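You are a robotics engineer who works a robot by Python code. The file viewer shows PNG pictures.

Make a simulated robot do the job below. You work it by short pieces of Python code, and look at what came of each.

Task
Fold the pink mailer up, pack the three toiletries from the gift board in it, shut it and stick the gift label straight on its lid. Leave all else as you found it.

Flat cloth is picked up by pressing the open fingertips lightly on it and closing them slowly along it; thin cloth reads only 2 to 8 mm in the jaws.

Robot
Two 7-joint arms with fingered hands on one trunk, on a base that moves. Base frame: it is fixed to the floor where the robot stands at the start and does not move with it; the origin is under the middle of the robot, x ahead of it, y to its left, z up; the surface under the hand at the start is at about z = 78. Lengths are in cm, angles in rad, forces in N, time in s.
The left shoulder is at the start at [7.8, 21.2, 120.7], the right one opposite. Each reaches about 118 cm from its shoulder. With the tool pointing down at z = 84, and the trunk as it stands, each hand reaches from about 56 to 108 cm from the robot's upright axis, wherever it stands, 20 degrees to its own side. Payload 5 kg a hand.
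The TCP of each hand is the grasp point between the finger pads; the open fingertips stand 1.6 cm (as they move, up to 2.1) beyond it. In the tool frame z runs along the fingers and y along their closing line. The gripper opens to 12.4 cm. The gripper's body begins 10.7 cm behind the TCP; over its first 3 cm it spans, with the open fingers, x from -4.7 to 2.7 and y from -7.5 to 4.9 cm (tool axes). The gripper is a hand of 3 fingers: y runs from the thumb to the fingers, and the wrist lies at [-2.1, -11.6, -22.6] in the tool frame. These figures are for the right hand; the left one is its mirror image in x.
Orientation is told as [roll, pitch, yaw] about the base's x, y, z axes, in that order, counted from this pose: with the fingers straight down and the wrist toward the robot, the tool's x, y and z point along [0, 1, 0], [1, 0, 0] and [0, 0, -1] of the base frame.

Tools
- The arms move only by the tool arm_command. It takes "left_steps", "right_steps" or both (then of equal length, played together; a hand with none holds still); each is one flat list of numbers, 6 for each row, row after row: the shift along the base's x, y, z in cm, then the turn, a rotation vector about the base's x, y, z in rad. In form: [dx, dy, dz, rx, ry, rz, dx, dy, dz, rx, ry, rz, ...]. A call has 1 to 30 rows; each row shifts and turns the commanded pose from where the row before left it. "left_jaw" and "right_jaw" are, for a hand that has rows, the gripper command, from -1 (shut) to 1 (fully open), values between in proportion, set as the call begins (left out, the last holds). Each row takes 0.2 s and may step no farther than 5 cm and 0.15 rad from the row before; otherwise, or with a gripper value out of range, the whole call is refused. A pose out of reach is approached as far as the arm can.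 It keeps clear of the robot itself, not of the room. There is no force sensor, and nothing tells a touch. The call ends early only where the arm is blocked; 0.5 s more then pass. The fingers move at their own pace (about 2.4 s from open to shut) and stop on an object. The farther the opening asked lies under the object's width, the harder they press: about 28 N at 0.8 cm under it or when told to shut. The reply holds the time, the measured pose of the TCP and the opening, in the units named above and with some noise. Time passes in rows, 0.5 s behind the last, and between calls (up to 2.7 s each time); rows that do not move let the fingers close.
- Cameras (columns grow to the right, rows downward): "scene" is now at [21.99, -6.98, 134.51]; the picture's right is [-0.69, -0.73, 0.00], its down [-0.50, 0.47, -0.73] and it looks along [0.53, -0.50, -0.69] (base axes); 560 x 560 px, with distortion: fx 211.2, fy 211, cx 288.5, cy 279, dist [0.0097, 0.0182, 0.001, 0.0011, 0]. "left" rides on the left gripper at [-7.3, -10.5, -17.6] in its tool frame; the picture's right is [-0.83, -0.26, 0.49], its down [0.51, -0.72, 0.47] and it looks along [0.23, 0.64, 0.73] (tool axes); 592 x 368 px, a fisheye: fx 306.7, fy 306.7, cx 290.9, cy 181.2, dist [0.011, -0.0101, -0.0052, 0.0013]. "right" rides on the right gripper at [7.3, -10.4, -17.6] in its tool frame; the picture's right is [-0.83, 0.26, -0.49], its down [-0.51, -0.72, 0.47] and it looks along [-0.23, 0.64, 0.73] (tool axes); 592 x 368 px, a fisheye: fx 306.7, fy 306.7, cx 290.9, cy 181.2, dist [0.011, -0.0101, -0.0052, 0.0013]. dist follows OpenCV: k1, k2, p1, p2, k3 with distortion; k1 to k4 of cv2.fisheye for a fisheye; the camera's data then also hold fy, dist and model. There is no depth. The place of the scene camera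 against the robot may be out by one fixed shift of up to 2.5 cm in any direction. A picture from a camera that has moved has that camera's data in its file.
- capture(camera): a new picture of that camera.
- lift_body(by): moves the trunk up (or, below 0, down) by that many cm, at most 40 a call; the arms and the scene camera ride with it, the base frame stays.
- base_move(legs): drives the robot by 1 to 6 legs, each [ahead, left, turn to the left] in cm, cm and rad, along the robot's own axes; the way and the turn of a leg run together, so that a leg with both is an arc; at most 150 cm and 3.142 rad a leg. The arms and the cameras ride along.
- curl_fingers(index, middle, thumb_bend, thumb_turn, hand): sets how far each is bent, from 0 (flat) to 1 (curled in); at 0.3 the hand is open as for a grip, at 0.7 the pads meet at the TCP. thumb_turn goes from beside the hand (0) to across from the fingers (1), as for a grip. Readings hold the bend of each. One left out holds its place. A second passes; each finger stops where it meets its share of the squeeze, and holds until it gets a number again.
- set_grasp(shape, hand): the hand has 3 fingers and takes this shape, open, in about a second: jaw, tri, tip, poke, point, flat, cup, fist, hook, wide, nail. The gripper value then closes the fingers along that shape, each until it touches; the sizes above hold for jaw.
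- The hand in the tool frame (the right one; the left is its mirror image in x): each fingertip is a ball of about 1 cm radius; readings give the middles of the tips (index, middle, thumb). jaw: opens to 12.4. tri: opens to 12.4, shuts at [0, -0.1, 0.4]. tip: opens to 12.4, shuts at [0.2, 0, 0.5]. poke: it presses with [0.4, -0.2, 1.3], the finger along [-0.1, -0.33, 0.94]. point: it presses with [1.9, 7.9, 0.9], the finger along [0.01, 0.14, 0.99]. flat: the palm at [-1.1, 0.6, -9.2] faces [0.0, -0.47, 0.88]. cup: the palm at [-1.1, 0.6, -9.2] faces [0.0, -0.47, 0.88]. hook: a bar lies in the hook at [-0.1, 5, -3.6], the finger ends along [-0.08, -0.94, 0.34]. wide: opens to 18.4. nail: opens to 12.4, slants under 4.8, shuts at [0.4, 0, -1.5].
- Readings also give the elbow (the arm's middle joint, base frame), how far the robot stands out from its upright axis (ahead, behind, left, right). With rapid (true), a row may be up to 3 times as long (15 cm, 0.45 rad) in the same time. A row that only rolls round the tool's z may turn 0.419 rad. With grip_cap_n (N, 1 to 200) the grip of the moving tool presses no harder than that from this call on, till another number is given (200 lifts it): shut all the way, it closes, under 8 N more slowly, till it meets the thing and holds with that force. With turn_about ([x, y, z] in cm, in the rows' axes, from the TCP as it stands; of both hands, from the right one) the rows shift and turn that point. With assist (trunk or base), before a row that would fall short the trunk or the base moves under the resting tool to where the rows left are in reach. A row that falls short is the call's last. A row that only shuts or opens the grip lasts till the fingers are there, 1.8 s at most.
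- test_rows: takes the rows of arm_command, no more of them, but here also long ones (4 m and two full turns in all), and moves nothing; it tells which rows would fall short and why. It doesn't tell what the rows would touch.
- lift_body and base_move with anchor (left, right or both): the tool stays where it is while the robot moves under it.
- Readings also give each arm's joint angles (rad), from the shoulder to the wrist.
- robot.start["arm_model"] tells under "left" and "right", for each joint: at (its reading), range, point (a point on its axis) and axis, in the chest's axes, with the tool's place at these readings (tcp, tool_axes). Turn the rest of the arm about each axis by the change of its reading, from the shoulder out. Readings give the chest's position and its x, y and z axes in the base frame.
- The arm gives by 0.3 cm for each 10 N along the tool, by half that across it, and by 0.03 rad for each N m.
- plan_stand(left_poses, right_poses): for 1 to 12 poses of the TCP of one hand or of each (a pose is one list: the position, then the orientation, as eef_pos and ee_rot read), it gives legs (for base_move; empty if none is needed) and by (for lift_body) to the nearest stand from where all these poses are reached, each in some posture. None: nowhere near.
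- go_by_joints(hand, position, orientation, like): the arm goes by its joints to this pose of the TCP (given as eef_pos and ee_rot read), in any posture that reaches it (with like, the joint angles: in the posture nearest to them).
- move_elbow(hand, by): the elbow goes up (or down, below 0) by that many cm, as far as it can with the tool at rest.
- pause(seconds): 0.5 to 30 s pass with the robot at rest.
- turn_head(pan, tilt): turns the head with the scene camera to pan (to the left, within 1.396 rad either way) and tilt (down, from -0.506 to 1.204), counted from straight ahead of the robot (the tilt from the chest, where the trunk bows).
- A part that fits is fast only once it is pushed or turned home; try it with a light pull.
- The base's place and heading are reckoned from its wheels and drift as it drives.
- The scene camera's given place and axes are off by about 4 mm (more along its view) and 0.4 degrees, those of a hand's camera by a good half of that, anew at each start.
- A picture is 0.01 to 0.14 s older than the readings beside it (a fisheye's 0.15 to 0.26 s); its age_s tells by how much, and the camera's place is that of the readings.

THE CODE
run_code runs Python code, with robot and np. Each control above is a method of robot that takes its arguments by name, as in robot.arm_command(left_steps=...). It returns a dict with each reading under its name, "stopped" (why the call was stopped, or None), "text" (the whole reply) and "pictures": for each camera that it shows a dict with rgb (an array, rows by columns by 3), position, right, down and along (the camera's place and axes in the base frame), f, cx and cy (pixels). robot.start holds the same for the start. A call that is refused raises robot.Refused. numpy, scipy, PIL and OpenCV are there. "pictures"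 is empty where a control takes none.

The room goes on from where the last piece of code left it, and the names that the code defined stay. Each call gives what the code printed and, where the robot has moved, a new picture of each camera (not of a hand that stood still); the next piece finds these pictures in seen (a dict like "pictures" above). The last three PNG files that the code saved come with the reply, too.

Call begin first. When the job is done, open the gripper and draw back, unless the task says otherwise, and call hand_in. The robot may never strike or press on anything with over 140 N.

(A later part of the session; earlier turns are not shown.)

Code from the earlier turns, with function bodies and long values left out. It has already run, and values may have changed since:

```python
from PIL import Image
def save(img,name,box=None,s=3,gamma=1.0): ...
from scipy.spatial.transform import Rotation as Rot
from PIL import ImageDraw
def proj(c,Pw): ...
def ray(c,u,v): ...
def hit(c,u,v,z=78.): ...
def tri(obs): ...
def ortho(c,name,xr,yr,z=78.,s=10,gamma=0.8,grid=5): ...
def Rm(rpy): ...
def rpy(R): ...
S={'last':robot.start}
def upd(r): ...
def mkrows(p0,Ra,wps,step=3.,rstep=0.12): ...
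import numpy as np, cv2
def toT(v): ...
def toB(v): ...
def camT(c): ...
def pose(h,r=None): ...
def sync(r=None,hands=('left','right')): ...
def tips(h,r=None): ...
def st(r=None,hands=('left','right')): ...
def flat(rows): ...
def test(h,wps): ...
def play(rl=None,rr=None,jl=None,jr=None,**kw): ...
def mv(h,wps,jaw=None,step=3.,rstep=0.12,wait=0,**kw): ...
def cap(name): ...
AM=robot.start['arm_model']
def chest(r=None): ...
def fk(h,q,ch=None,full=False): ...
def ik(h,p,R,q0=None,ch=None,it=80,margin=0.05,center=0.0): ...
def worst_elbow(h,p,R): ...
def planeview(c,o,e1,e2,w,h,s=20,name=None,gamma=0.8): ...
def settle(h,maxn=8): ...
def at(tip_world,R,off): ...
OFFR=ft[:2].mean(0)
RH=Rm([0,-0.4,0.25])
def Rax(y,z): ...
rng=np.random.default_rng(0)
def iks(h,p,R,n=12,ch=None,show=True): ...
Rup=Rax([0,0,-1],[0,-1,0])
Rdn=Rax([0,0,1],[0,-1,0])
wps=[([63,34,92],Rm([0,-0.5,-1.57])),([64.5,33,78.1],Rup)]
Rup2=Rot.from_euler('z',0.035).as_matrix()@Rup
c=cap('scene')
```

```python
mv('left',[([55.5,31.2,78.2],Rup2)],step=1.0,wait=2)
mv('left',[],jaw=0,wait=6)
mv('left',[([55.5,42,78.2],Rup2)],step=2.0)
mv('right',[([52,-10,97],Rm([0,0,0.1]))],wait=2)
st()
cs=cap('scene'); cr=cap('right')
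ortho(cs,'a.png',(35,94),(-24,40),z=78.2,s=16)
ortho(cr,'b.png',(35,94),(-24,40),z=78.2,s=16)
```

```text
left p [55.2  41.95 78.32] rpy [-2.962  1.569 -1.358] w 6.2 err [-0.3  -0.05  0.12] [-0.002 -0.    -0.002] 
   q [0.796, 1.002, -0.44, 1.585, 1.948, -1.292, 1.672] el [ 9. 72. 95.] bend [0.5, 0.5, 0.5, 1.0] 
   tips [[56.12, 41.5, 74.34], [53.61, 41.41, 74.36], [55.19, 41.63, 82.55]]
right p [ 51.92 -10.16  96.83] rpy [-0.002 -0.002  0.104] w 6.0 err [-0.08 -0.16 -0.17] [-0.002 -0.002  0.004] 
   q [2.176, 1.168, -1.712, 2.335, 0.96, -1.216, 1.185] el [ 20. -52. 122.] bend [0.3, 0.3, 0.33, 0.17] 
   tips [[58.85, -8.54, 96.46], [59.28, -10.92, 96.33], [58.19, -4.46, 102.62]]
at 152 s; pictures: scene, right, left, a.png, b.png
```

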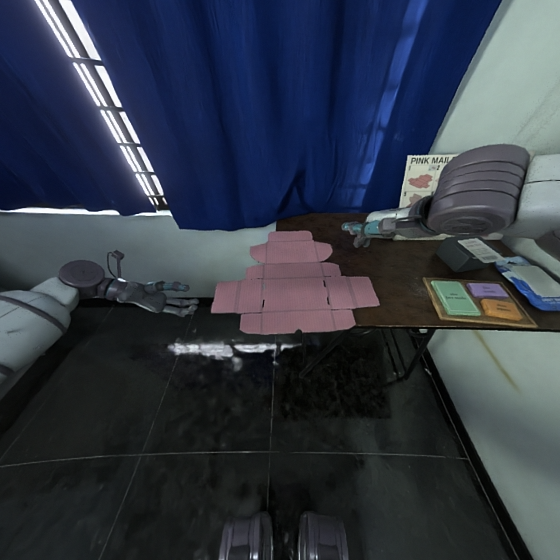

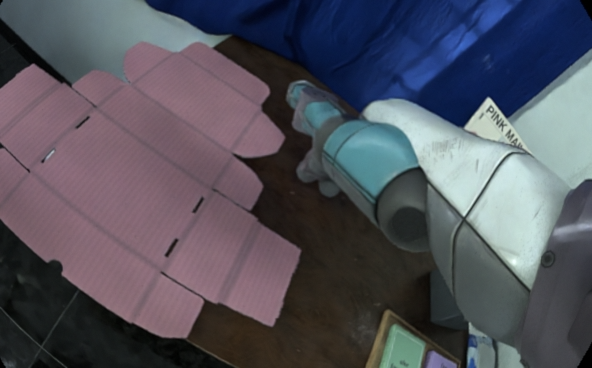

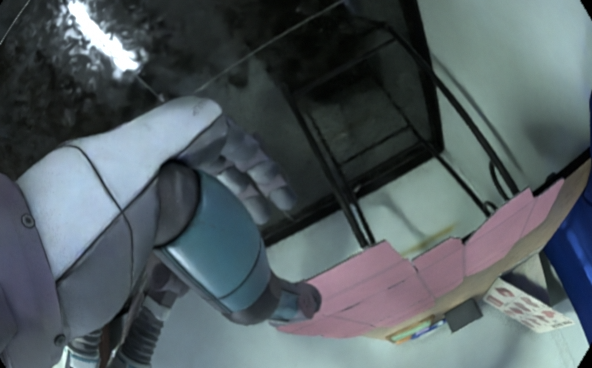

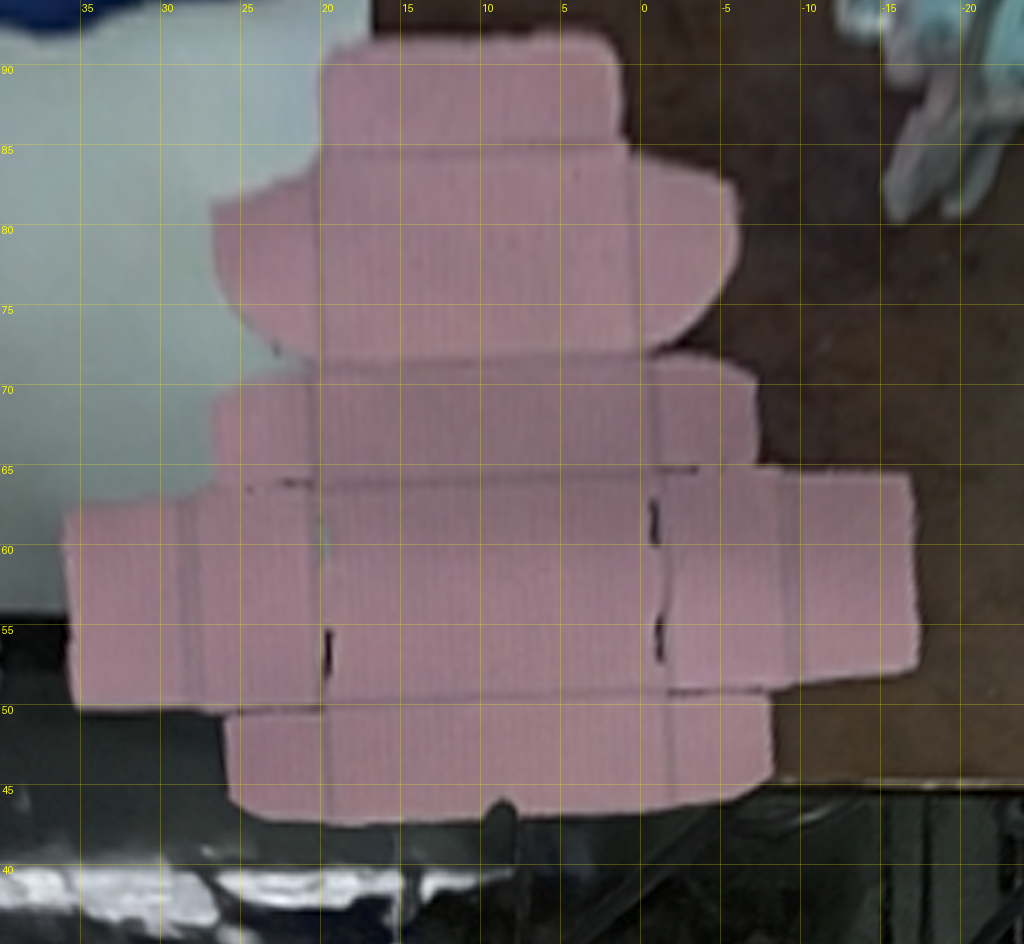

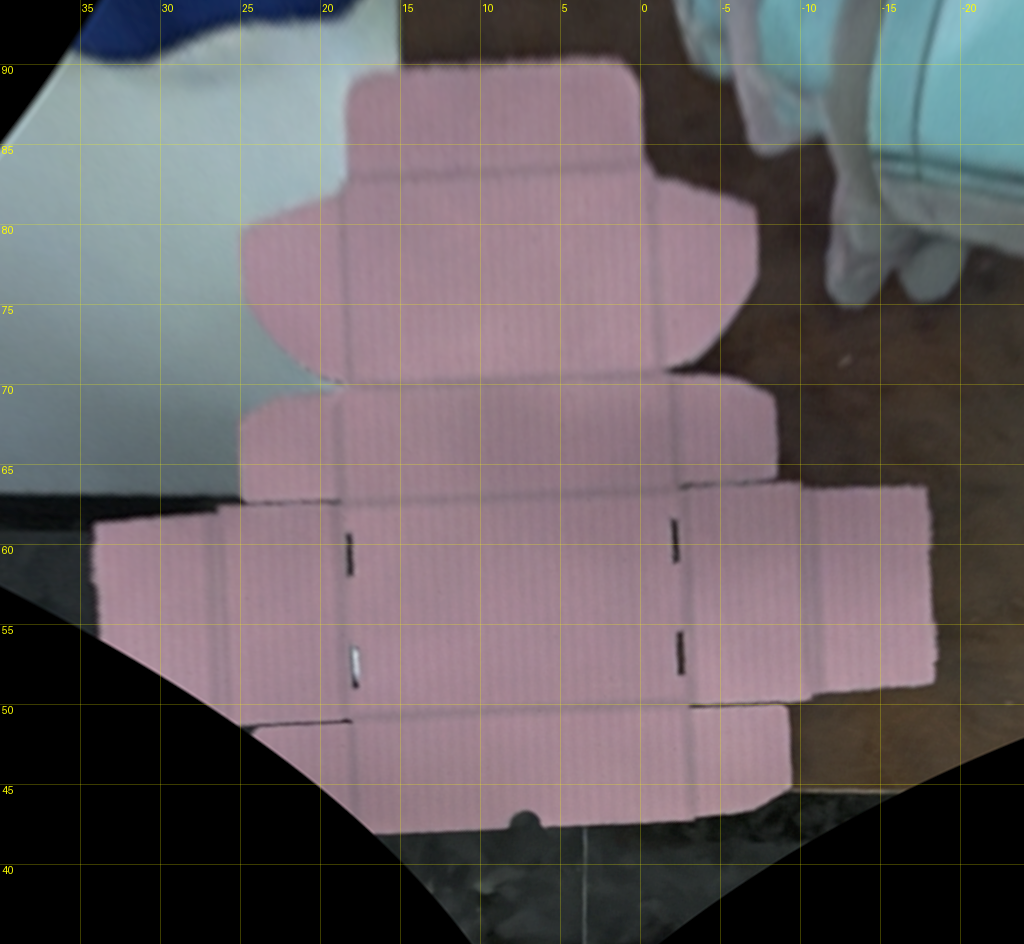

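```python
lib3='''
SCOFF=np.array([-0.2,-1.2,-1.0])
def cap(name):
    r=robot.capture(camera=name); c=camT(r['pictures'][name])
    if name=='scene': c['position']=c['position']+SCOFF
    elif name=='right': c['position']=c['position']+c['right']*(-0.2)
    elif name=='left': c['position']=c['position']+c['right']*(0.2)
    return c
BOX=dict(u=56.3,v=8.1,yaw=0.043,z=78.1,F=0,B=0,lid=0,tuck=0,dL=0,dR=0,eFL=0,eFR=0,eBL=0,eBR=0,sL=0,sR=0,rL=0,rR=0,iL=0,iR=0)
def T4(R=np.eye(3),t=(0,0,0)):
    M=np.eye(4);M[:3,:3]=R;M[:3,3]=t;return M
def hinge(M,o,d,ang):
    # child frame: x along d (outward), z normal(inside up), rotated up by ang (deg)
    d=np.array([d[0],d[1],0.]);y=np.cross([0,0,1],d)
    return M@T4(np.array([d,y,[0,0,1]]).T@Rot.from_euler('y',-np.radians(ang)).as_matrix(),(o[0],o[1],0))
def frames(b):
    F={};M=T4(Rot.from_euler('z',b['yaw']).as_matrix(),(b['u'],b['v'],b['z']));F['base']=M
    F['F']=hinge(M,(-6.75,0),(-1,0),b['F']);F['B']=hinge(M,(6.75,0),(1,0),b['B'])
    F['eFL']=hinge(F['F'],(0,-10.4),(0,-1),b['eFL']);F['eFR']=hinge(F['F'],(0,10.4),(0,1),b['eFR'])
    F['eBL']=hinge(F['B'],(0,10.4),(0,1),b['eBL']);F['eBR']=hinge(F['B'],(0,-10.4),(0,-1),b['eBR'])
    F['lid']=hinge(F['B'],(7.3,0),(1,0),b['lid']);F['tuck']=hinge(F['lid'],(13.0,0),(1,0),b['tuck'])
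    F['dL']=hinge(F['lid'],(0,9.75),(0,1),b['dL']);F['dR']=hinge(F['lid'],(0,-9.75),(0,-1),b['dR'])
    for s,k in ((1,'L'),(-1,'R')):
        F['s'+k]=hinge(M,(0,10.75*s),(0,s),b['s'+k]);F['r'+k]=hinge(F['s'+k],(7.35,0),(1,0),b['r'+k]);F['i'+k]=hinge(F['r'+k],(0.75,0),(1,0),b['i'+k])
    return F
def rect(l,w): return [(0,-w),(l,-w),(l,w),(0,w)]
EAR=[(0,0.15),(6.3,0.15),(6.3,5.5),(4.0,6.85),(0,7.1)]
DUST=[(0,0.2),(1.8,0.6),(3.6,2.0),(5.3,4.0),(6.5,6.3),(6.5,10.3),(0,12.5)]
def fl(p,s): return [(x,y*s) for x,y in p]
POLY={'base':[(-6.75,-10.75),(6.75,-10.75),(6.75,10.75),(-6.75,10.75)],'F':rect(7.25,10.4),'B':rect(7.3,10.4),'lid':rect(13,9.75),
 'tuck':[(0,-9.3),(5.2,-9.3),(6.4,-8.8),(6.9,-7.6),(6.9,7.6),(6.4,8.8),(5.2,9.3),(0,9.3)],
 'eFL':fl(EAR,1),'eFR':fl(EAR,-1),'eBL':fl(EAR,-1),'eBR':fl(EAR,1),'dL':fl(DUST,-1),'dR':fl(DUST,1),
 'sL':rect(7.35,6.9),'sR':rect(7.35,6.9),'rL':rect(.75,6.4),'rR':rect(.75,6.4),'iL':rect(7.15,6.3),'iR':rect(7.15,6.3)}
def pw(F,k,x,y,z=0): return (F[k]@np.array([x,y,z,1.]))[:3]
def overlay(c,b=None,name=None,s=2.5,box=None,gamma=0.75,lines=True,marks=()):
    b=b or BOX; F=frames(b); a=c['rgb']; x0=y0=0
    if box: x0,y0,x1,y1=box; a=a[y0:y1,x0:x1]
    a=cv2.resize(a,None,fx=s,fy=s,interpolation=cv2.INTER_CUBIC); a=(255*(a/255.)**gamma).astype(np.uint8)
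    im=Image.fromarray(a);d=ImageDraw.Draw(im,'RGBA')
    def px(Pw): return (proj(c,Pw)-[x0,y0]+0.5)*s-0.5
    if lines:
      for k,pl in POLY.items():
        for i in range(len(pl)):
            A=pw(F,k,*pl[i]);B=pw(F,k,*pl[(i+1)%len(pl)])
            uv=px(np.linspace(A,B,10))
            if np.abs(uv).max()<5000: d.line([tuple(p) for p in uv],fill=(0,255,0,150),width=1)
    for m in marks:
        u,v=px(np.array(m)); d.ellipse([u-3,v-3,u+3,v+3],outline=(255,255,0,255))
    if name: im.save(name)
    return np.array(im)
'''
exec(lib3)
cs=cap('scene'); cr=cap('right'); cl=cap('left')
overlay(cs,name='a.png',s=5,box=(190,200,410,350)); overlay(cr,name='b.png',s=2.2); overlay(cl,name='c.png',s=2.2)
```

```text
at 152 s; pictures: a.png, b.png, c.png
```

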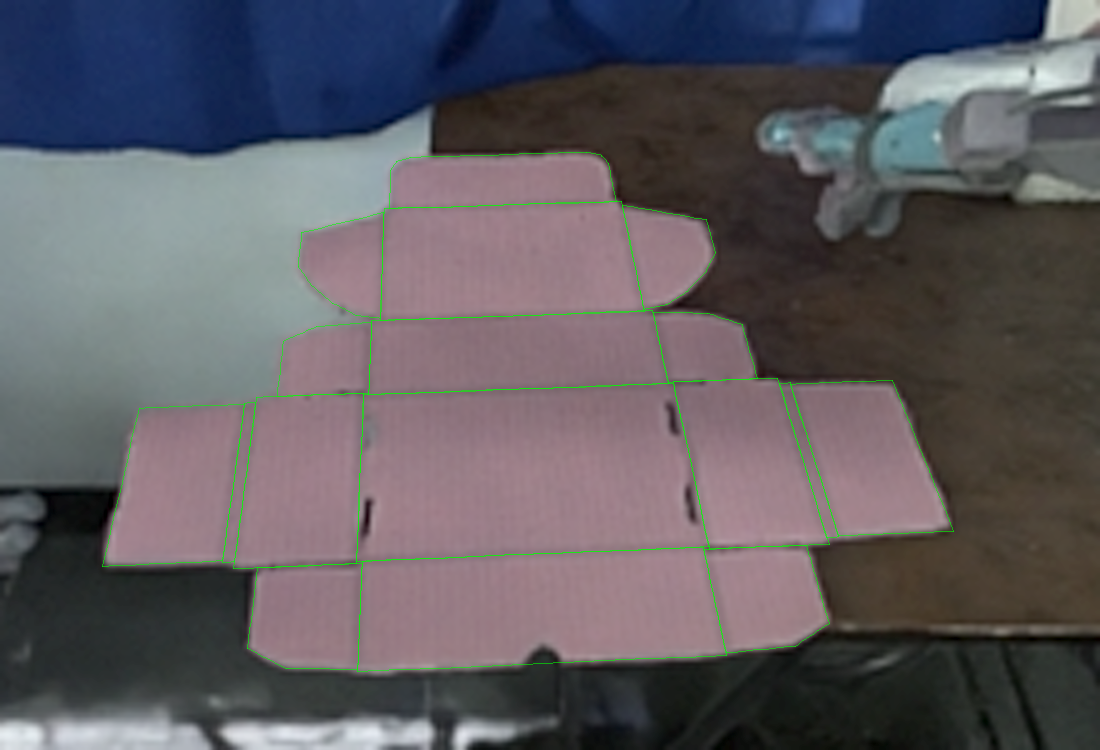

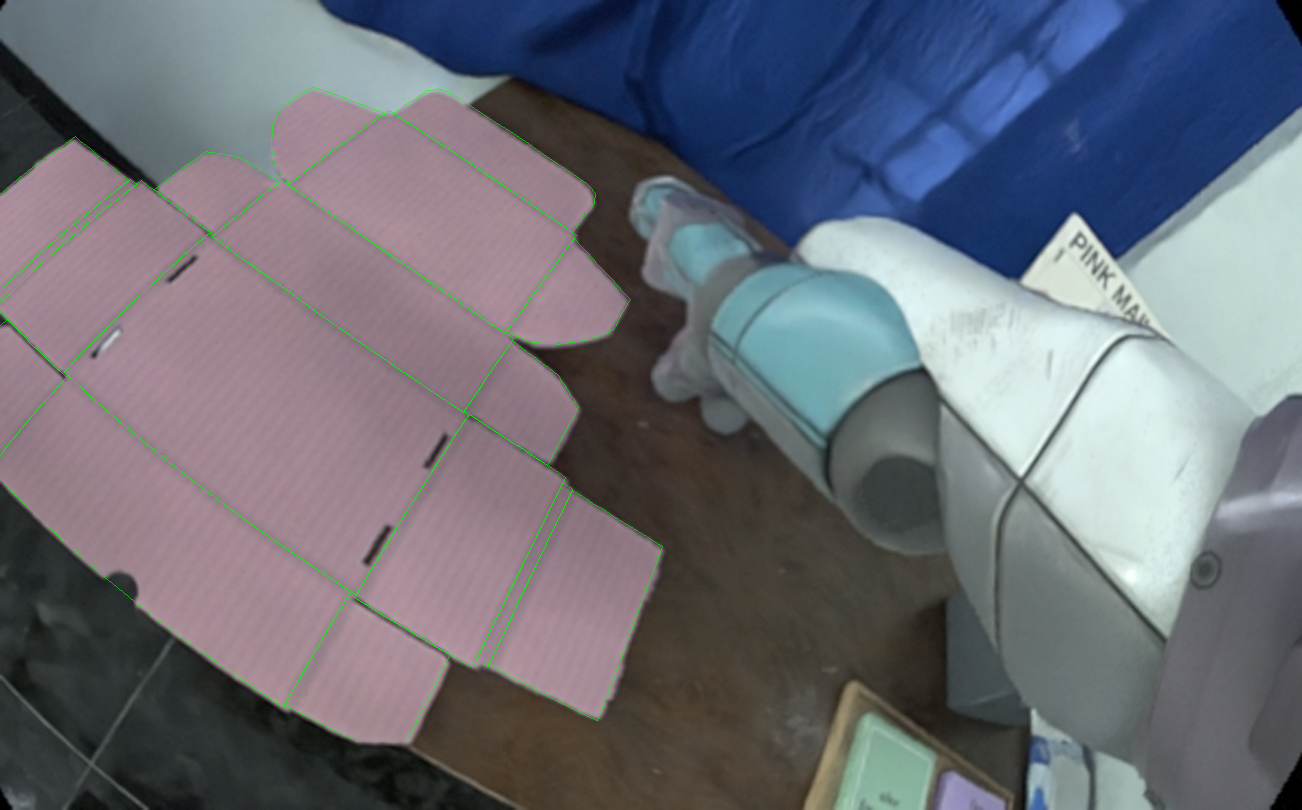

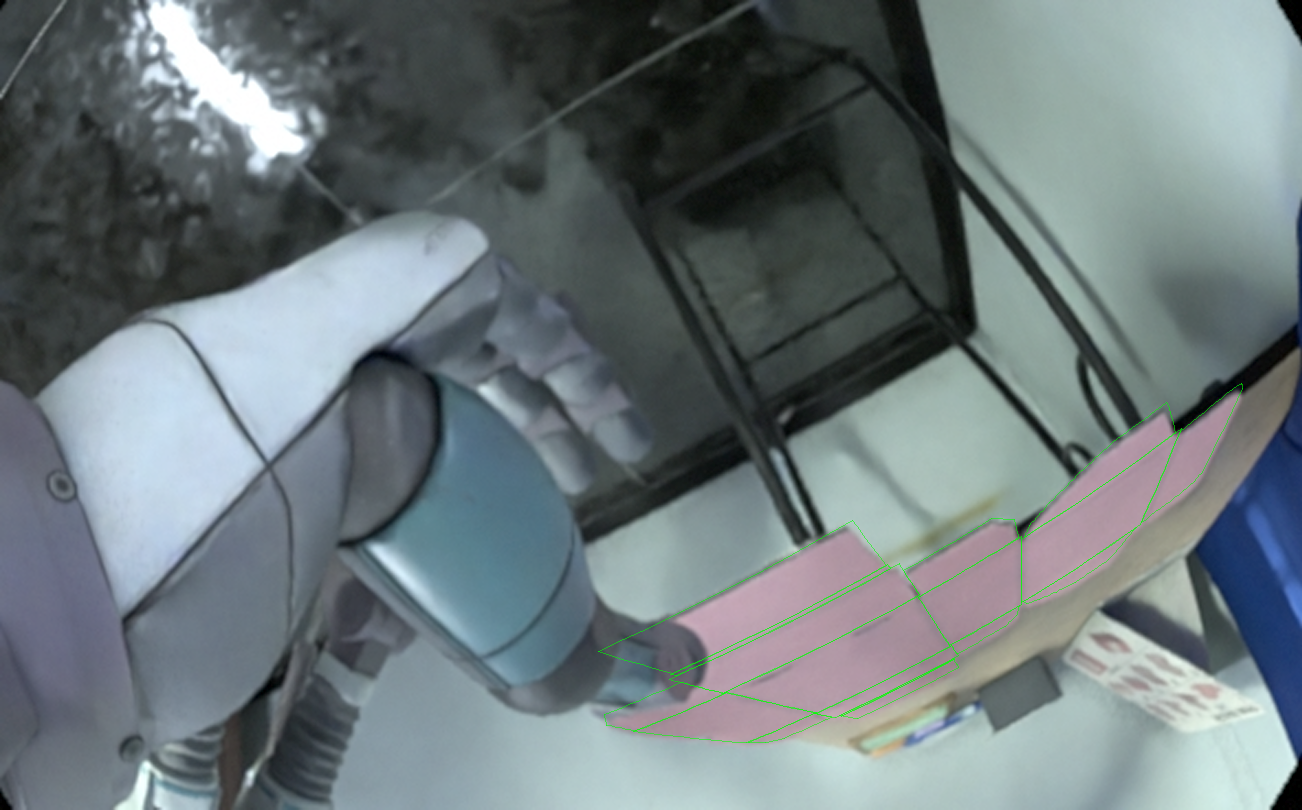

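```python
RH=Rm([0,-0.45,0.25])
mv('right',[at([54.5,4,90],RH,OFFR),at([54.5,4,80.5],RH,OFFR)])
mv('right',[at([54.5,4,78.7],RH,OFFR)],step=0.6,wait=1)
upd(robot.set_grasp(shape='hook',hand='left')); settle('left')
upd(robot.curl_fingers(index=0.6,middle=0.6,hand='left')); ft=settle('left'); print(ft)
OFFL=ft[0].copy()
Rw0=Rot.from_rotvec([-0.14,0,0]).as_matrix()@Rax([0,-0.6,-0.8],[0,-0.8,0.6])
def backpose(th,r=5.8,b=9.3,d=1.1,lead=0.1):
    F=frames(dict(BOX,B=th)); 
    R=F['B'][:3,:3]@Rot.from_rotvec([0,-lead,0]).as_matrix()@Rw0
    return at(pw(F,'B',r,b,-d),R,OFFL)
w0=[backpose(0,b=32,d=4),backpose(0,d=4),backpose(0,d=1.8)]
test('left',w0+[backpose(t) for t in (30,60,90,125)])
mv('left',w0,wait=1)
st()
cs=cap('scene'); cl=cap('left')
overlay(cs,name='a.png',s=5,box=(170,200,390,350)); overlay(cl,name='c.png',s=2.2)
```

```text
[[-0.9   2.57  0.47]
 [ 1.61  2.52  0.6 ]
 [-6.17  5.99 -5.08]]
every row is in reach
left fingertips at the last pose, as now bent (base frame): [[62.4, 1.9, 83.5], [64.0, 1.5, 81.6], [64.1, 3.1, 91.7]]
left p [67.16 19.64 77.75] rpy [-3.002  0.783 -1.426] w 6.95 err [-0.14 -0.4   0.06] [0.001 0.001 0.003] 
   q [1.0, 0.347, -0.414, 0.983, 2.234, -1.44, 1.239] el [22. 48. 82.] bend [0.6, 0.6, 0.34, 0.23] 
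   tips [[68.3, 17.54, 76.36], [65.79, 17.37, 76.23], [74.09, 19.33, 70.57]]
right p [48.    2.7  76.32] rpy [-0.003 -0.463  0.246] w 6.02 err [-0.    0.05  0.3 ] [ 0.001 -0.013 -0.005] 
   q [1.609, 0.935, -1.892, 2.335, -0.318, -1.213, 1.703] el [ 25. -46. 106.] bend [0.32, 0.3, 0.33, 0.17] 
   tips [[53.84, 4.99, 78.91], [54.68, 2.72, 78.99], [50.21, 8.43, 84.54]]
at 168 s; pictures: scene, right, left, a.png, c.png
```

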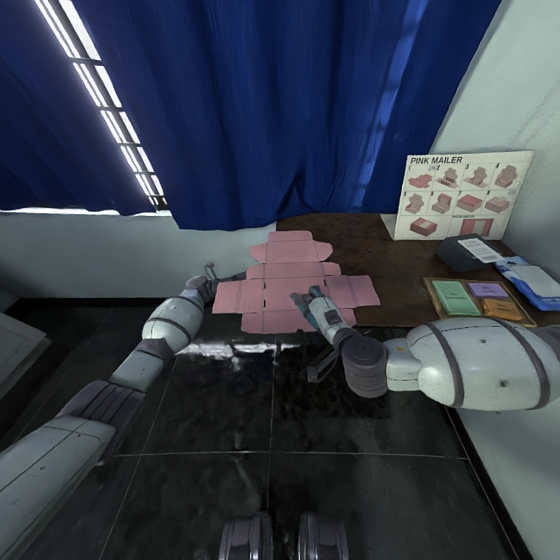

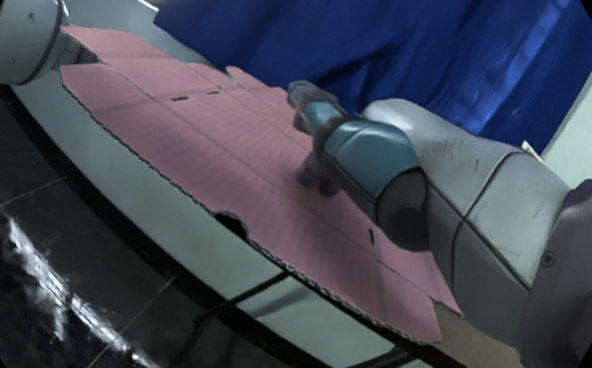

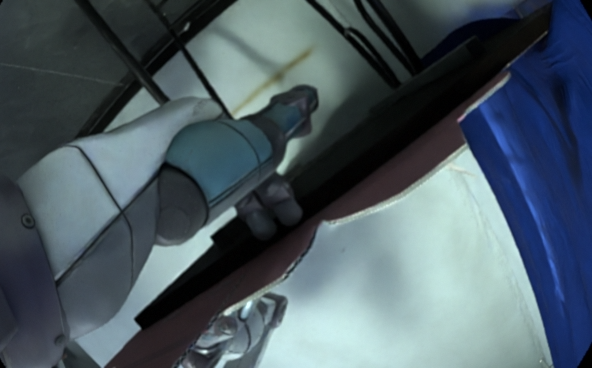

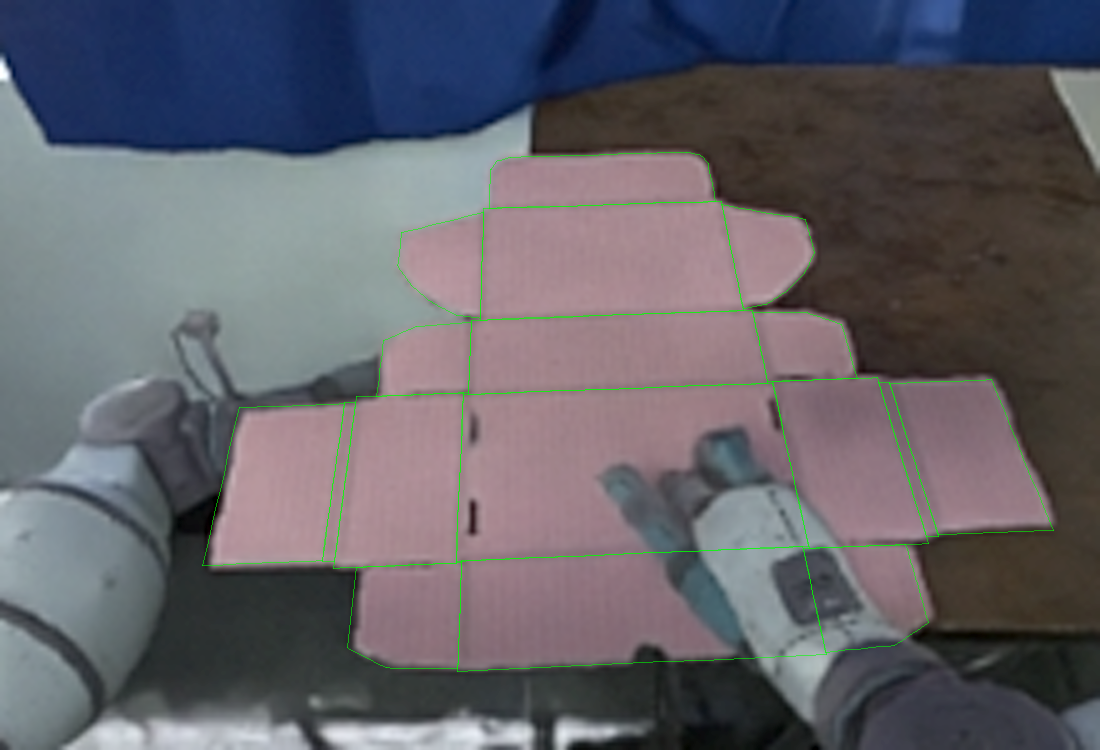

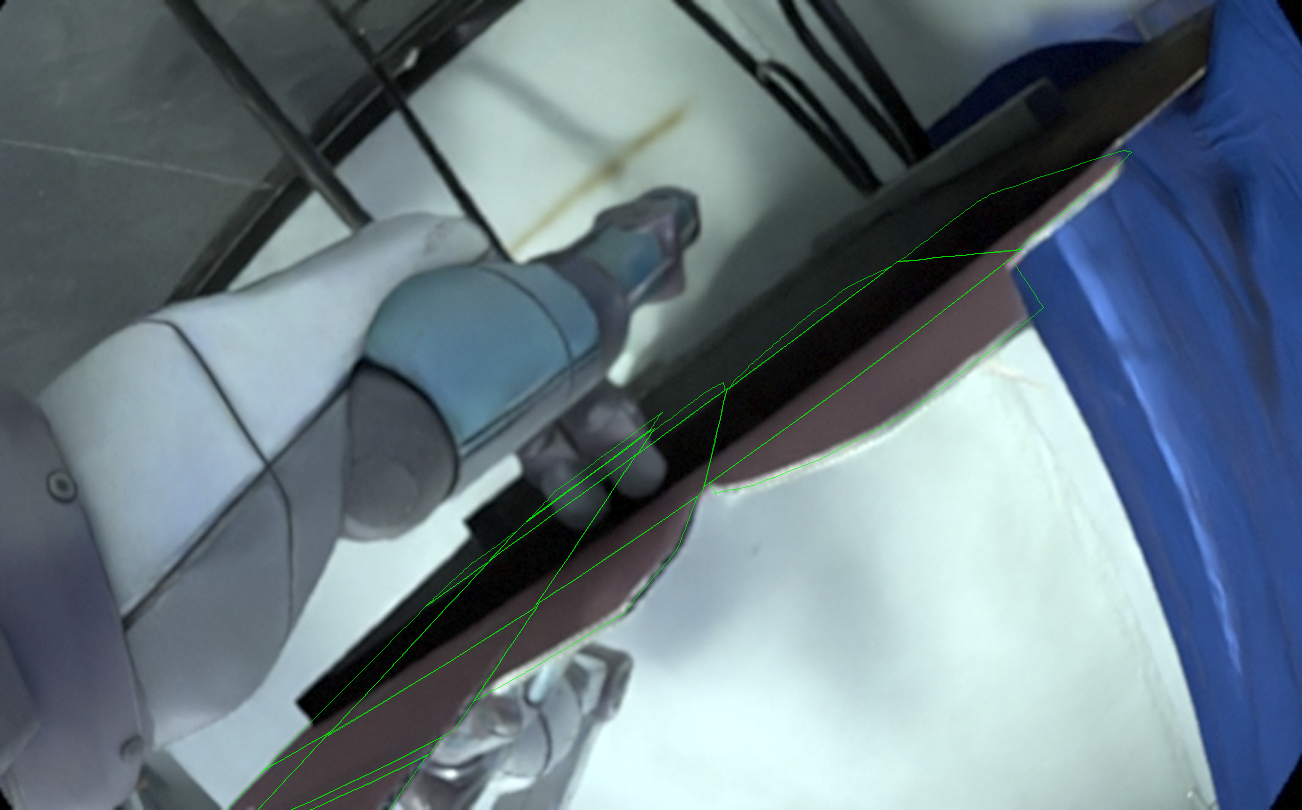

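```python
mv('left',[backpose(t,b=9.3-max(0,t-30)/40) for t in (0,10,20,30,40,50)],step=1.0,wait=2)
st()
BOX['B']=50
cs=cap('scene'); cl=cap('left')
overlay(cs,name='a.png',s=5,box=(170,180,390,350)); overlay(cl,name='c.png',s=2.2)
```

```text
left p [65.15 19.47 81.95] rpy [-2.019  0.416 -0.83 ] w 6.88 err [-0.25  0.03  0.02] [0.004 0.004 0.005] 
   q [1.084, 0.321, -0.354, 0.969, 2.101, -1.546, 0.482] el [26. 47. 84.] bend [0.59, 0.6, 0.34, 0.23] 
   tips [[67.06, 17.26, 81.66], [65.47, 17.29, 79.84], [75.12, 19.32, 82.6]]
right p [47.82  2.84 76.83] rpy [-0.011 -0.49   0.256] w 5.95 err [-0.19  0.2   0.81] [ 0.001 -0.041  0.001] 
   q [1.602, 0.935, -1.895, 2.34, -0.354, -1.223, 1.705] el [ 25. -46. 105.] bend [0.3, 0.3, 0.33, 0.17] 
   tips [[53.86, 5.35, 79.81], [54.7, 2.94, 79.65], [49.76, 8.6, 85.11]]
at 172 s; pictures: scene, right, left, a.png, c.png
```

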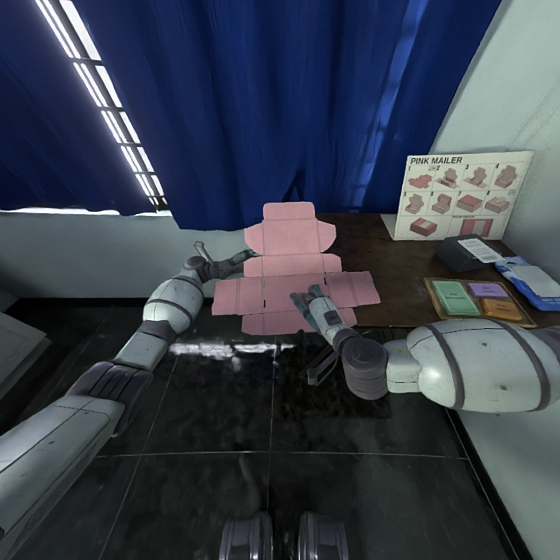

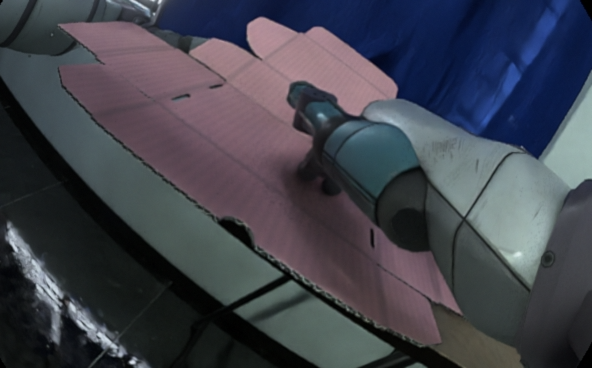

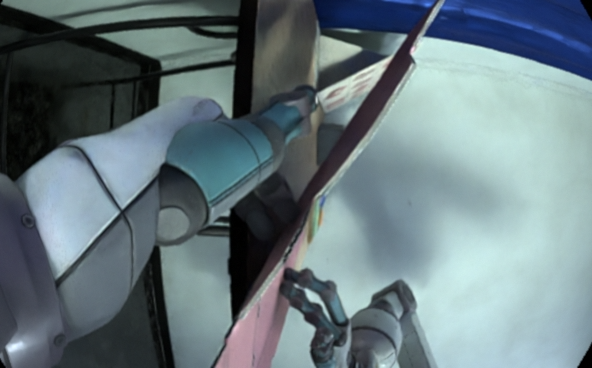

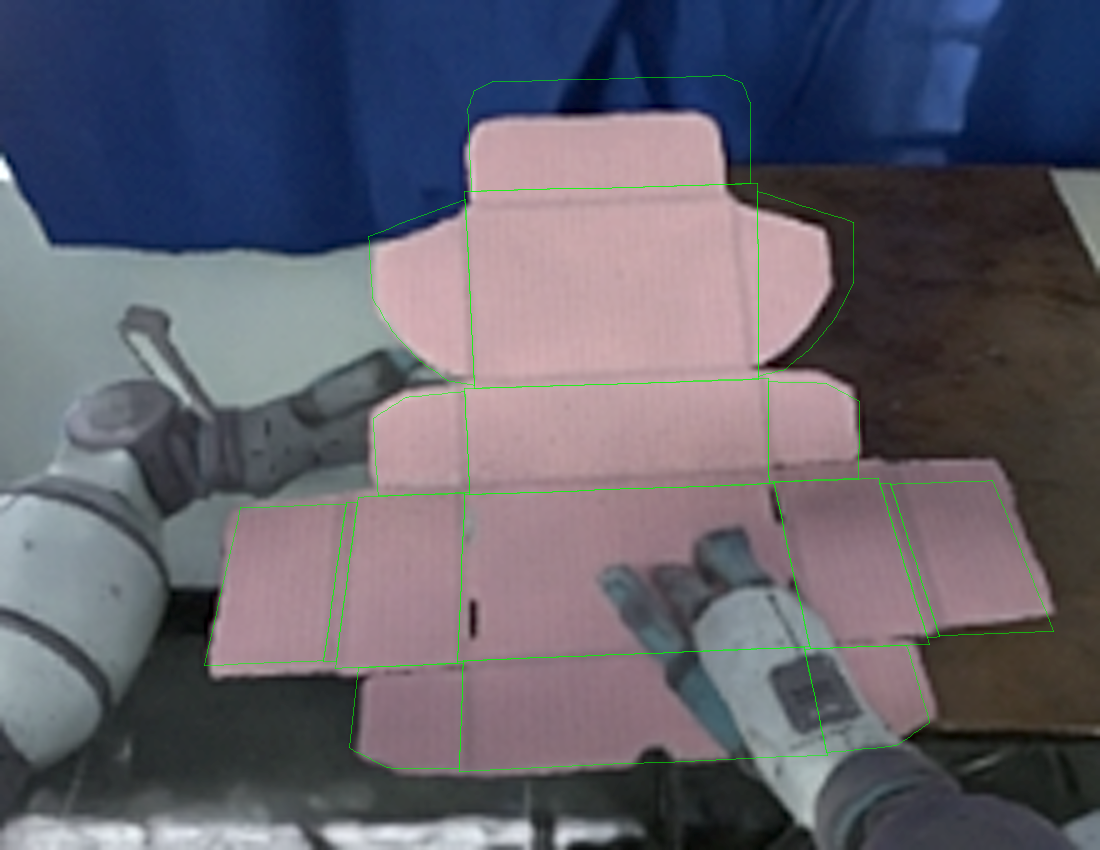

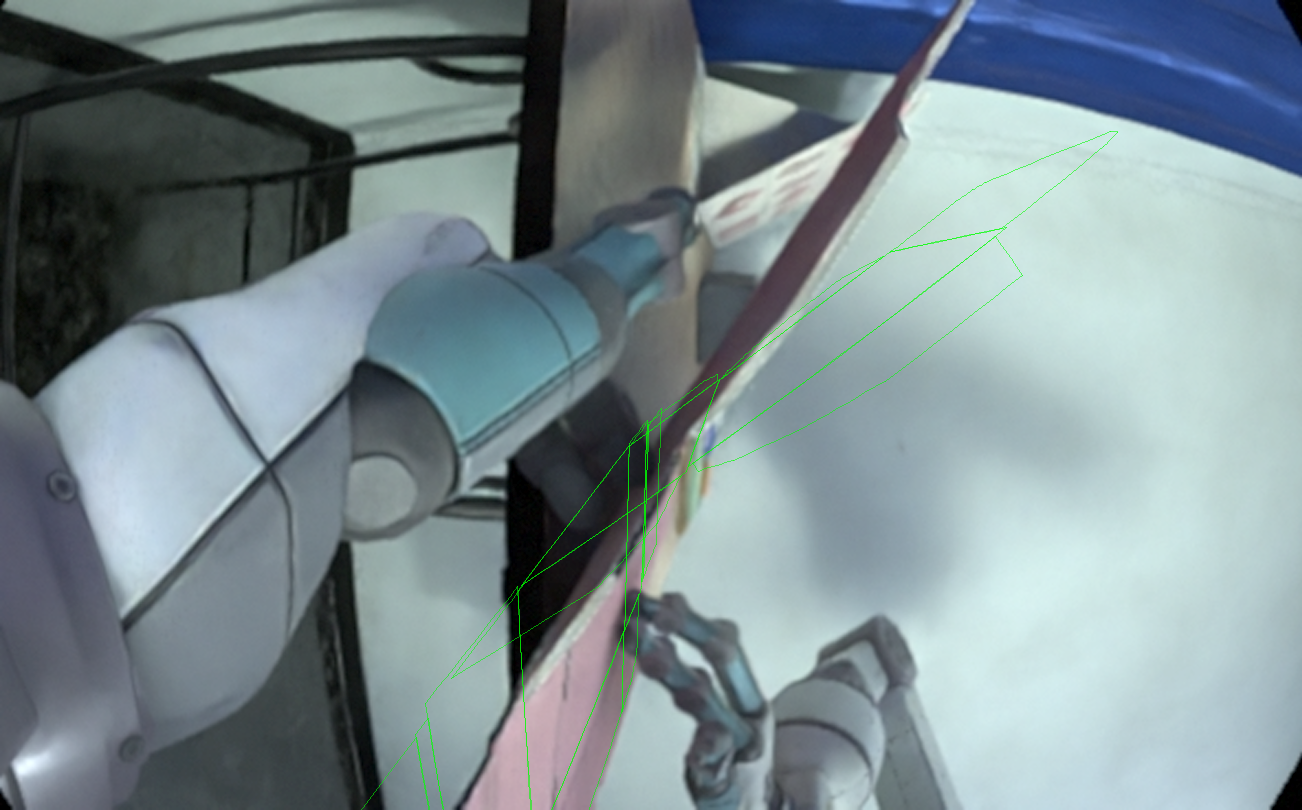

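```python
mv('left',[backpose(t) for t in (40,30,20,10,0)],step=1.0,wait=2)
cl=cap('left'); overlay(cl,dict(BOX,B=0),name='b.png',s=2.2)
mv('right',[at([54.5,4,80.5],RH,OFFR),at([58.0,7,80.3],RH,OFFR)],step=1.5)
mv('right',[at([58.0,7,77.6],RH,OFFR)],step=0.6,wait=2)
st()
cs=cap('scene'); cl=cap('left')
overlay(cs,dict(BOX,B=0),name='a.png',s=5,box=(170,180,390,350))
```

```text
left p [66.89 19.94 78.61] rpy [-2.997  0.788 -1.421] w 6.99 err [-0.41 -0.09  0.22] [ 0.006 -0.002  0.005] 
   q [0.99, 0.36, -0.407, 1.018, 2.231, -1.429, 1.258] el [22. 48. 82.] bend [0.6, 0.6, 0.34, 0.23] 
   tips [[67.92, 17.93, 77.28], [65.54, 17.68, 77.08], [73.85, 19.68, 71.45]]
right p [51.51  5.78 76.02] rpy [-0.006 -0.497  0.244] w 5.94 err [0.   0.13 1.1 ] [ 0.006 -0.047 -0.009] 
   q [1.614, 0.843, -1.869, 2.248, -0.307, -1.227, 1.712] el [ 28. -43. 104.] bend [0.3, 0.29, 0.33, 0.17] 
   tips [[57.52, 8.25, 79.06], [58.32, 5.94, 79.13], [53.46, 11.46, 84.34]]
at 179 s; pictures: scene, right, left, b.png, a.png
```

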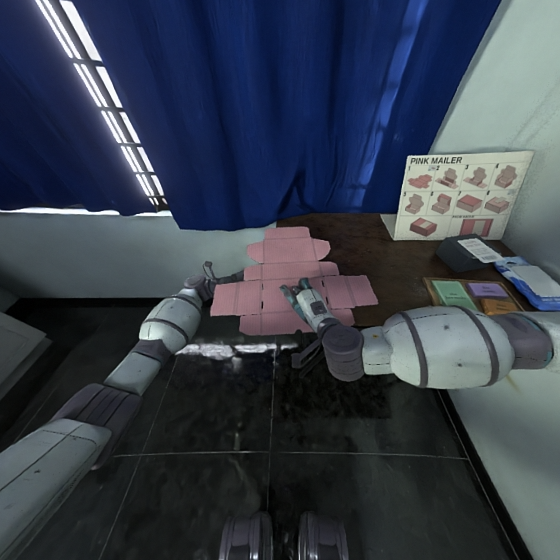

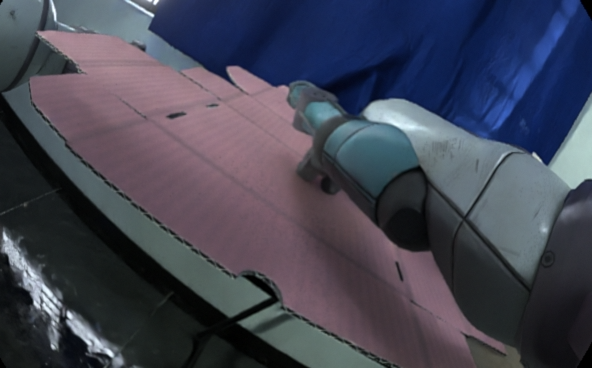

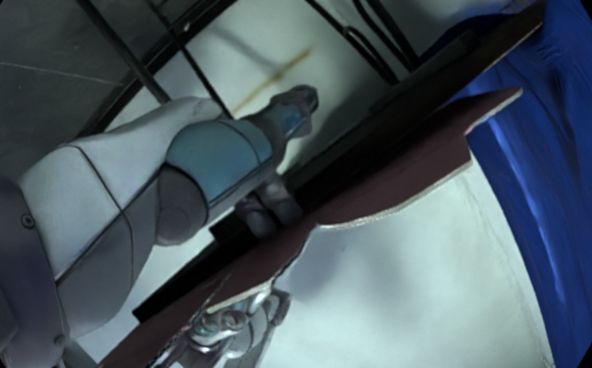

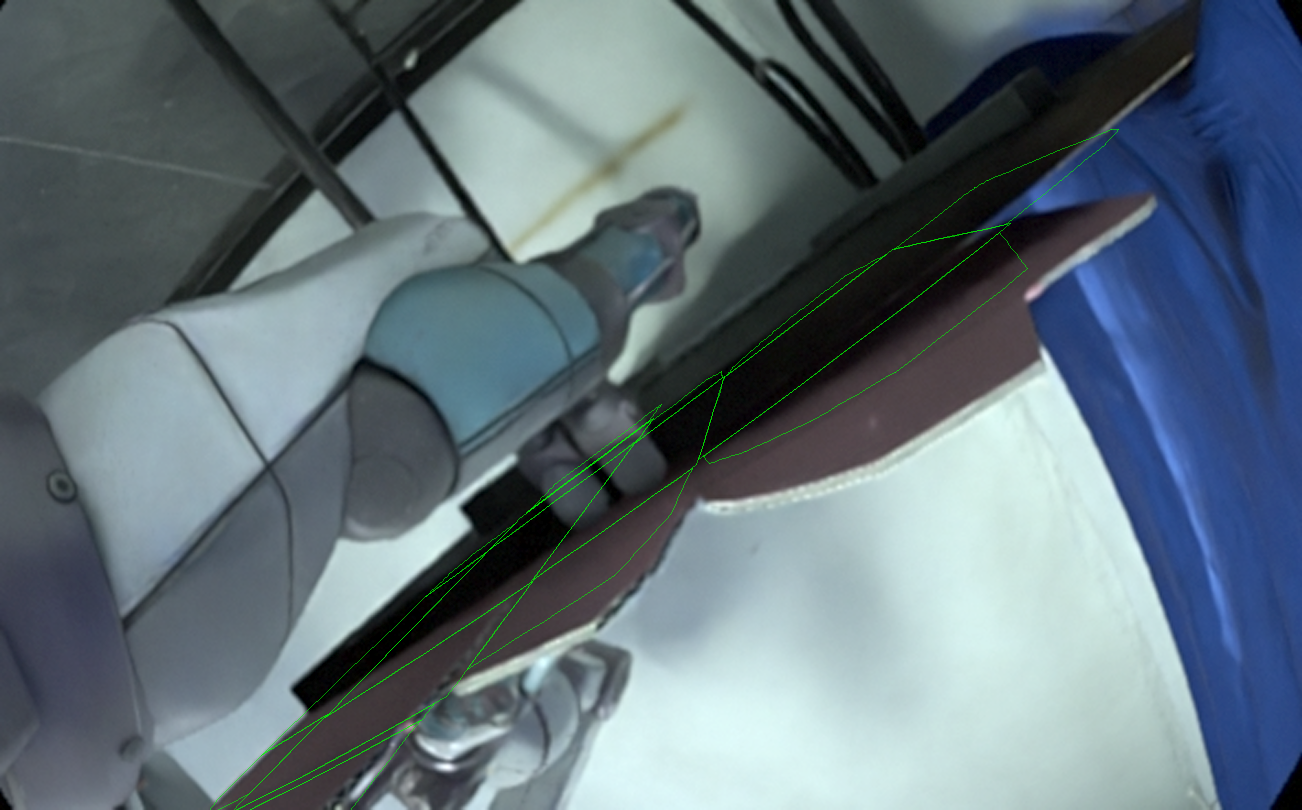

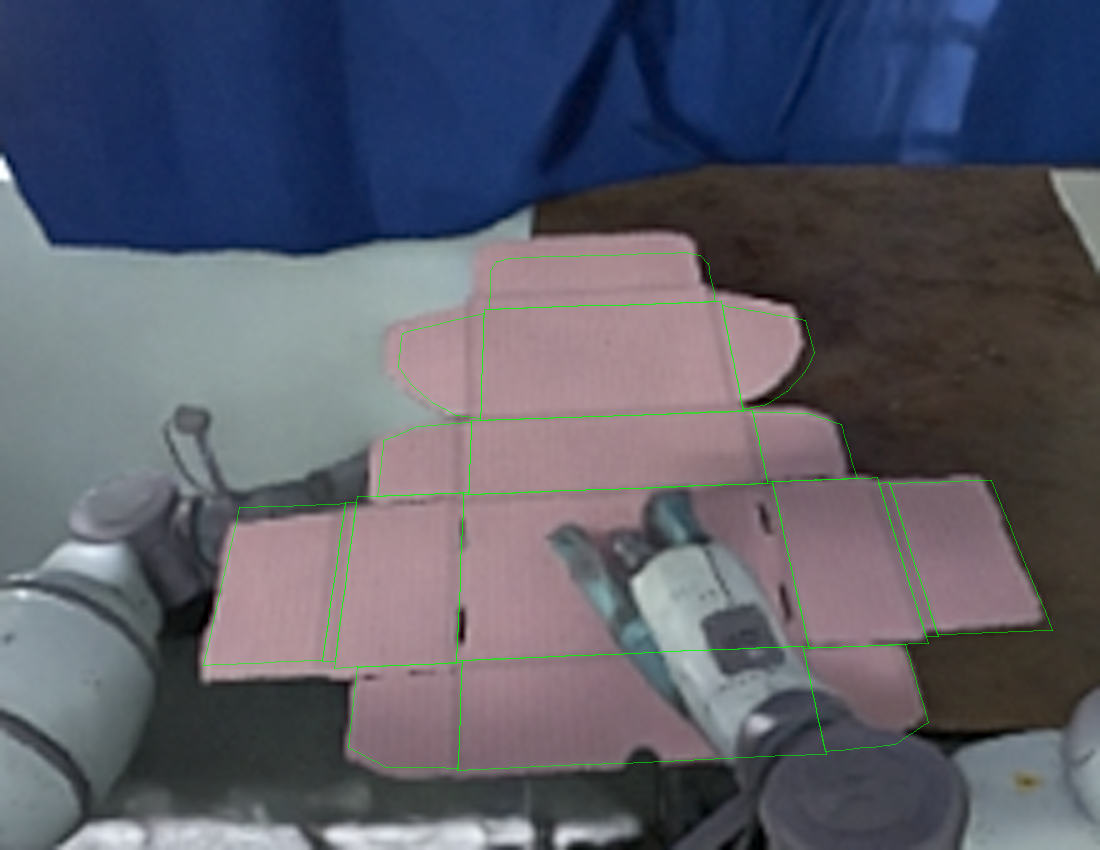

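```python
lib4='''
from scipy.optimize import least_squares
from scipy.spatial import cKDTree
def pinkness(c):
    a=cv2.GaussianBlur(c['rgb'].astype(np.float32),(0,0),0.6)+4
    R_,G_,B_=a[...,0],a[...,1],a[...,2]
    return np.minimum((R_-G_)/(R_+G_)-0.055,np.minimum((B_-G_)/(B_+G_)+0.012,(R_-B_)/(R_+B_)+0.02))
def contour(c):
    if '_ct' in c: return c['_ct']
    m=(pinkness(c)>0).astype(np.uint8); m=cv2.morphologyEx(m,cv2.MORPH_OPEN,np.ones((2,2),np.uint8),anchor=(0,0)) if False else m
    n,lab,stt,_=cv2.connectedComponentsWithStats(m); m=np.isin(lab,[i for i in range(1,n) if stt[i,4]>150]).astype(np.uint8)
    cs,_=cv2.findContours(m,cv2.RETR_LIST,cv2.CHAIN_APPROX_NONE)
    pts=np.vstack([x[:,0] for x in cs if len(x)>8]).astype(float) if cs else np.zeros((0,2))
    H,W=m.shape; pts=pts[(pts[:,0]>2)&(pts[:,1]>2)&(pts[:,0]<W-3)&(pts[:,1]<H-3)]
    # refine on the colour gradient
    g=cv2.GaussianBlur(c['rgb'].astype(np.float32),(0,0),0.7); ms=cv2.GaussianBlur(m.astype(np.float32),(0,0),1.5)
    gy,gx=np.gradient(ms); ii=pts.astype(int); nn=np.stack([gx[ii[:,1],ii[:,0]],gy[ii[:,1],ii[:,0]]],1); nn/=np.linalg.norm(nn,axis=1,keepdims=True)+1e-9
    ts=np.arange(-2.5,2.6,0.25); Q=(pts[:,None]+ts[None,:,None]*nn[:,None]).astype(np.float32)
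    if len(pts):
        v=cv2.remap(g,Q[...,0],Q[...,1],cv2.INTER_CUBIC); d=np.linalg.norm(v[:,2:]-v[:,:-2],axis=2)**3
        pts=pts+((d*ts[1:-1]).sum(1)/(d.sum(1)+1e-9))[:,None]*nn
    c['_ct']=pts; return pts
SEG=[]
for k,pl in POLY.items():
    for i in range(len(pl)):
        A=np.array(pl[i],float);B=np.array(pl[(i+1)%len(pl)],float); n=max(1,int(np.linalg.norm(B-A)/1.5))
        for j in range(n): SEG.append((k,A+(B-A)*j/n,A+(B-A)*(j+1)/n))
for sb in (1,-1):
    for sa in (1,-1): SEG.append(('base',np.array([2.15*sa,10.15*sb]),np.array([4.9*sa,10.15*sb])))
SEGK={k:(np.array([np.r_[s[1],0,1] for s in SEG if s[0]==k]),np.array([np.r_[s[2],0,1] for s in SEG if s[0]==k])) for k in POLY}
def segs(b):
    F=frames(b); return np.vstack([(SEGK[k][0]@F[k].T)[:,:3] for k in POLY]),np.vstack([(SEGK[k][1]@F[k].T)[:,:3] for k in POLY])
def fit(cams,keys,b0=None,scales=(8,4,2,1.2),verbose=True,pts=()):
    b=dict(b0 or BOX); unit=np.array([{'u':1,'v':1,'z':1,'yaw':0.05}.get(k,10.) for k in keys]); x0=np.array([b[k] for k in keys],float)/unit; x=x0.copy()
    cts=[contour(c)[::2] for c in cams]
    for sc in scales:
      for rep in range(2):
        bb=dict(b,**dict(zip(keys,x*unit))); A,B=segs(bb); asg=[]
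        for c,ct in zip(cams,cts):
            a=proj(c,A);e=proj(c,B)-a; ok=(a[:,0]>-5000)&(np.abs(e).max(1)<500)
            t=np.clip(((ct[:,None]-a)*e).sum(2)/((e*e).sum(1)+1e-9),0,1); D=np.linalg.norm(ct[:,None]-a-t[...,None]*e,axis=2); D[:,~ok]=1e5
            j=D.argmin(1); keep=D.min(1)<sc*3; asg.append((ct[keep],j[keep]))
        def res(x):
            bb=dict(b,**dict(zip(keys,x*unit))); A,B=segs(bb); out=[]
            for c,(ct,j) in zip(cams,asg):
                a=proj(c,A[j]);e=proj(c,B[j])-a;e/=np.linalg.norm(e,axis=1,keepdims=True)+1e-9
                out.append((ct-a)[:,0]*e[:,1]-(ct-a)[:,1]*e[:,0])
            return np.concatenate(out+[0.3*(x-x0)])
        s=least_squares(res,x,loss='cauchy',f_scale=sc/2,max_nfev=8); x=s.x
    b.update(dict(zip(keys,[round(float(v),3) for v in x*unit])))
    if verbose: print({k:round(b[k],3 if k=='yaw' else 2) for k in keys},'n',len(s.fun),'med',round(np.median(np.abs(s.fun)),2))
    return b
def pfit(obs,keys,b0=None):
    # obs: (cam,panel,x,y,u,v)
    b=dict(b0 or BOX); unit=np.array([{'u':1,'v':1,'z':1,'yaw':0.05}.get(k,10.) for k in keys]); x0=np.array([b[k] for k in keys],float)/unit
    def res(x):
        F=frames(dict(b,**dict(zip(keys,x*unit)))); return np.concatenate([proj(c,pw(F,k,px,py))-[u,v] for c,k,px,py,u,v in obs]+[0.05*(x-x0)])
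    s=least_squares(res,x0); b.update(dict(zip(keys,[round(float(v),3) for v in s.x*unit]))); print({k:b[k] for k in keys},np.round(s.fun[:-len(keys)],1)); return b
'''
exec(lib4)
cr=cap('right')
BOX=fit([cs,cr,cl],['u','v','yaw','B','lid'],dict(BOX,B=5))
mv('left',[backpose(t,b=9.0-max(0,t-30)/40) for t in (0,10,20,30,40,50)],step=1.0,wait=2)
st()
cs=cap('scene'); cl=cap('left'); cr=cap('right')
BOX=fit([cs,cr,cl],['u','v','yaw','B','lid'],dict(BOX,B=48))
overlay(cs,name='a.png',s=5,box=(170,180,390,350)); overlay(cl,name='c.png',s=2.2)
```

```text
{'u': 56.28, 'v': 8.35, 'yaw': 0.072, 'B': 5.29, 'lid': 0.92} n 1177 med 0.81
left p [64.82 19.73 81.94] rpy [-2.016  0.412 -0.8  ] w 6.91 err [-0.25  0.07  0.01] [ 0.003 -0.001  0.005] 
   q [1.054, 0.332, -0.34, 1.018, 2.103, -1.511, 0.494] el [25. 47. 83.] bend [0.59, 0.6, 0.34, 0.23] 
   tips [[66.72, 17.74, 81.82], [65.21, 17.55, 79.84], [74.78, 19.87, 82.64]]
right p [51.44  5.85 75.99] rpy [-0.007 -0.5    0.246] w 6.07 err [-0.07  0.21  1.07] [ 0.006 -0.05  -0.007] 
   q [1.614, 0.843, -1.869, 2.251, -0.312, -1.229, 1.712] el [ 28. -43. 104.] bend [0.31, 0.3, 0.33, 0.17] 
   tips [[57.38, 8.22, 78.96], [58.13, 5.86, 79.0], [53.35, 11.54, 84.32]]
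{'u': 56.33, 'v': 8.53, 'yaw': 0.083, 'B': 47.59, 'lid': 0.16} n 1258 med 0.79
at 182 s; pictures: scene, left, a.png, c.png
```

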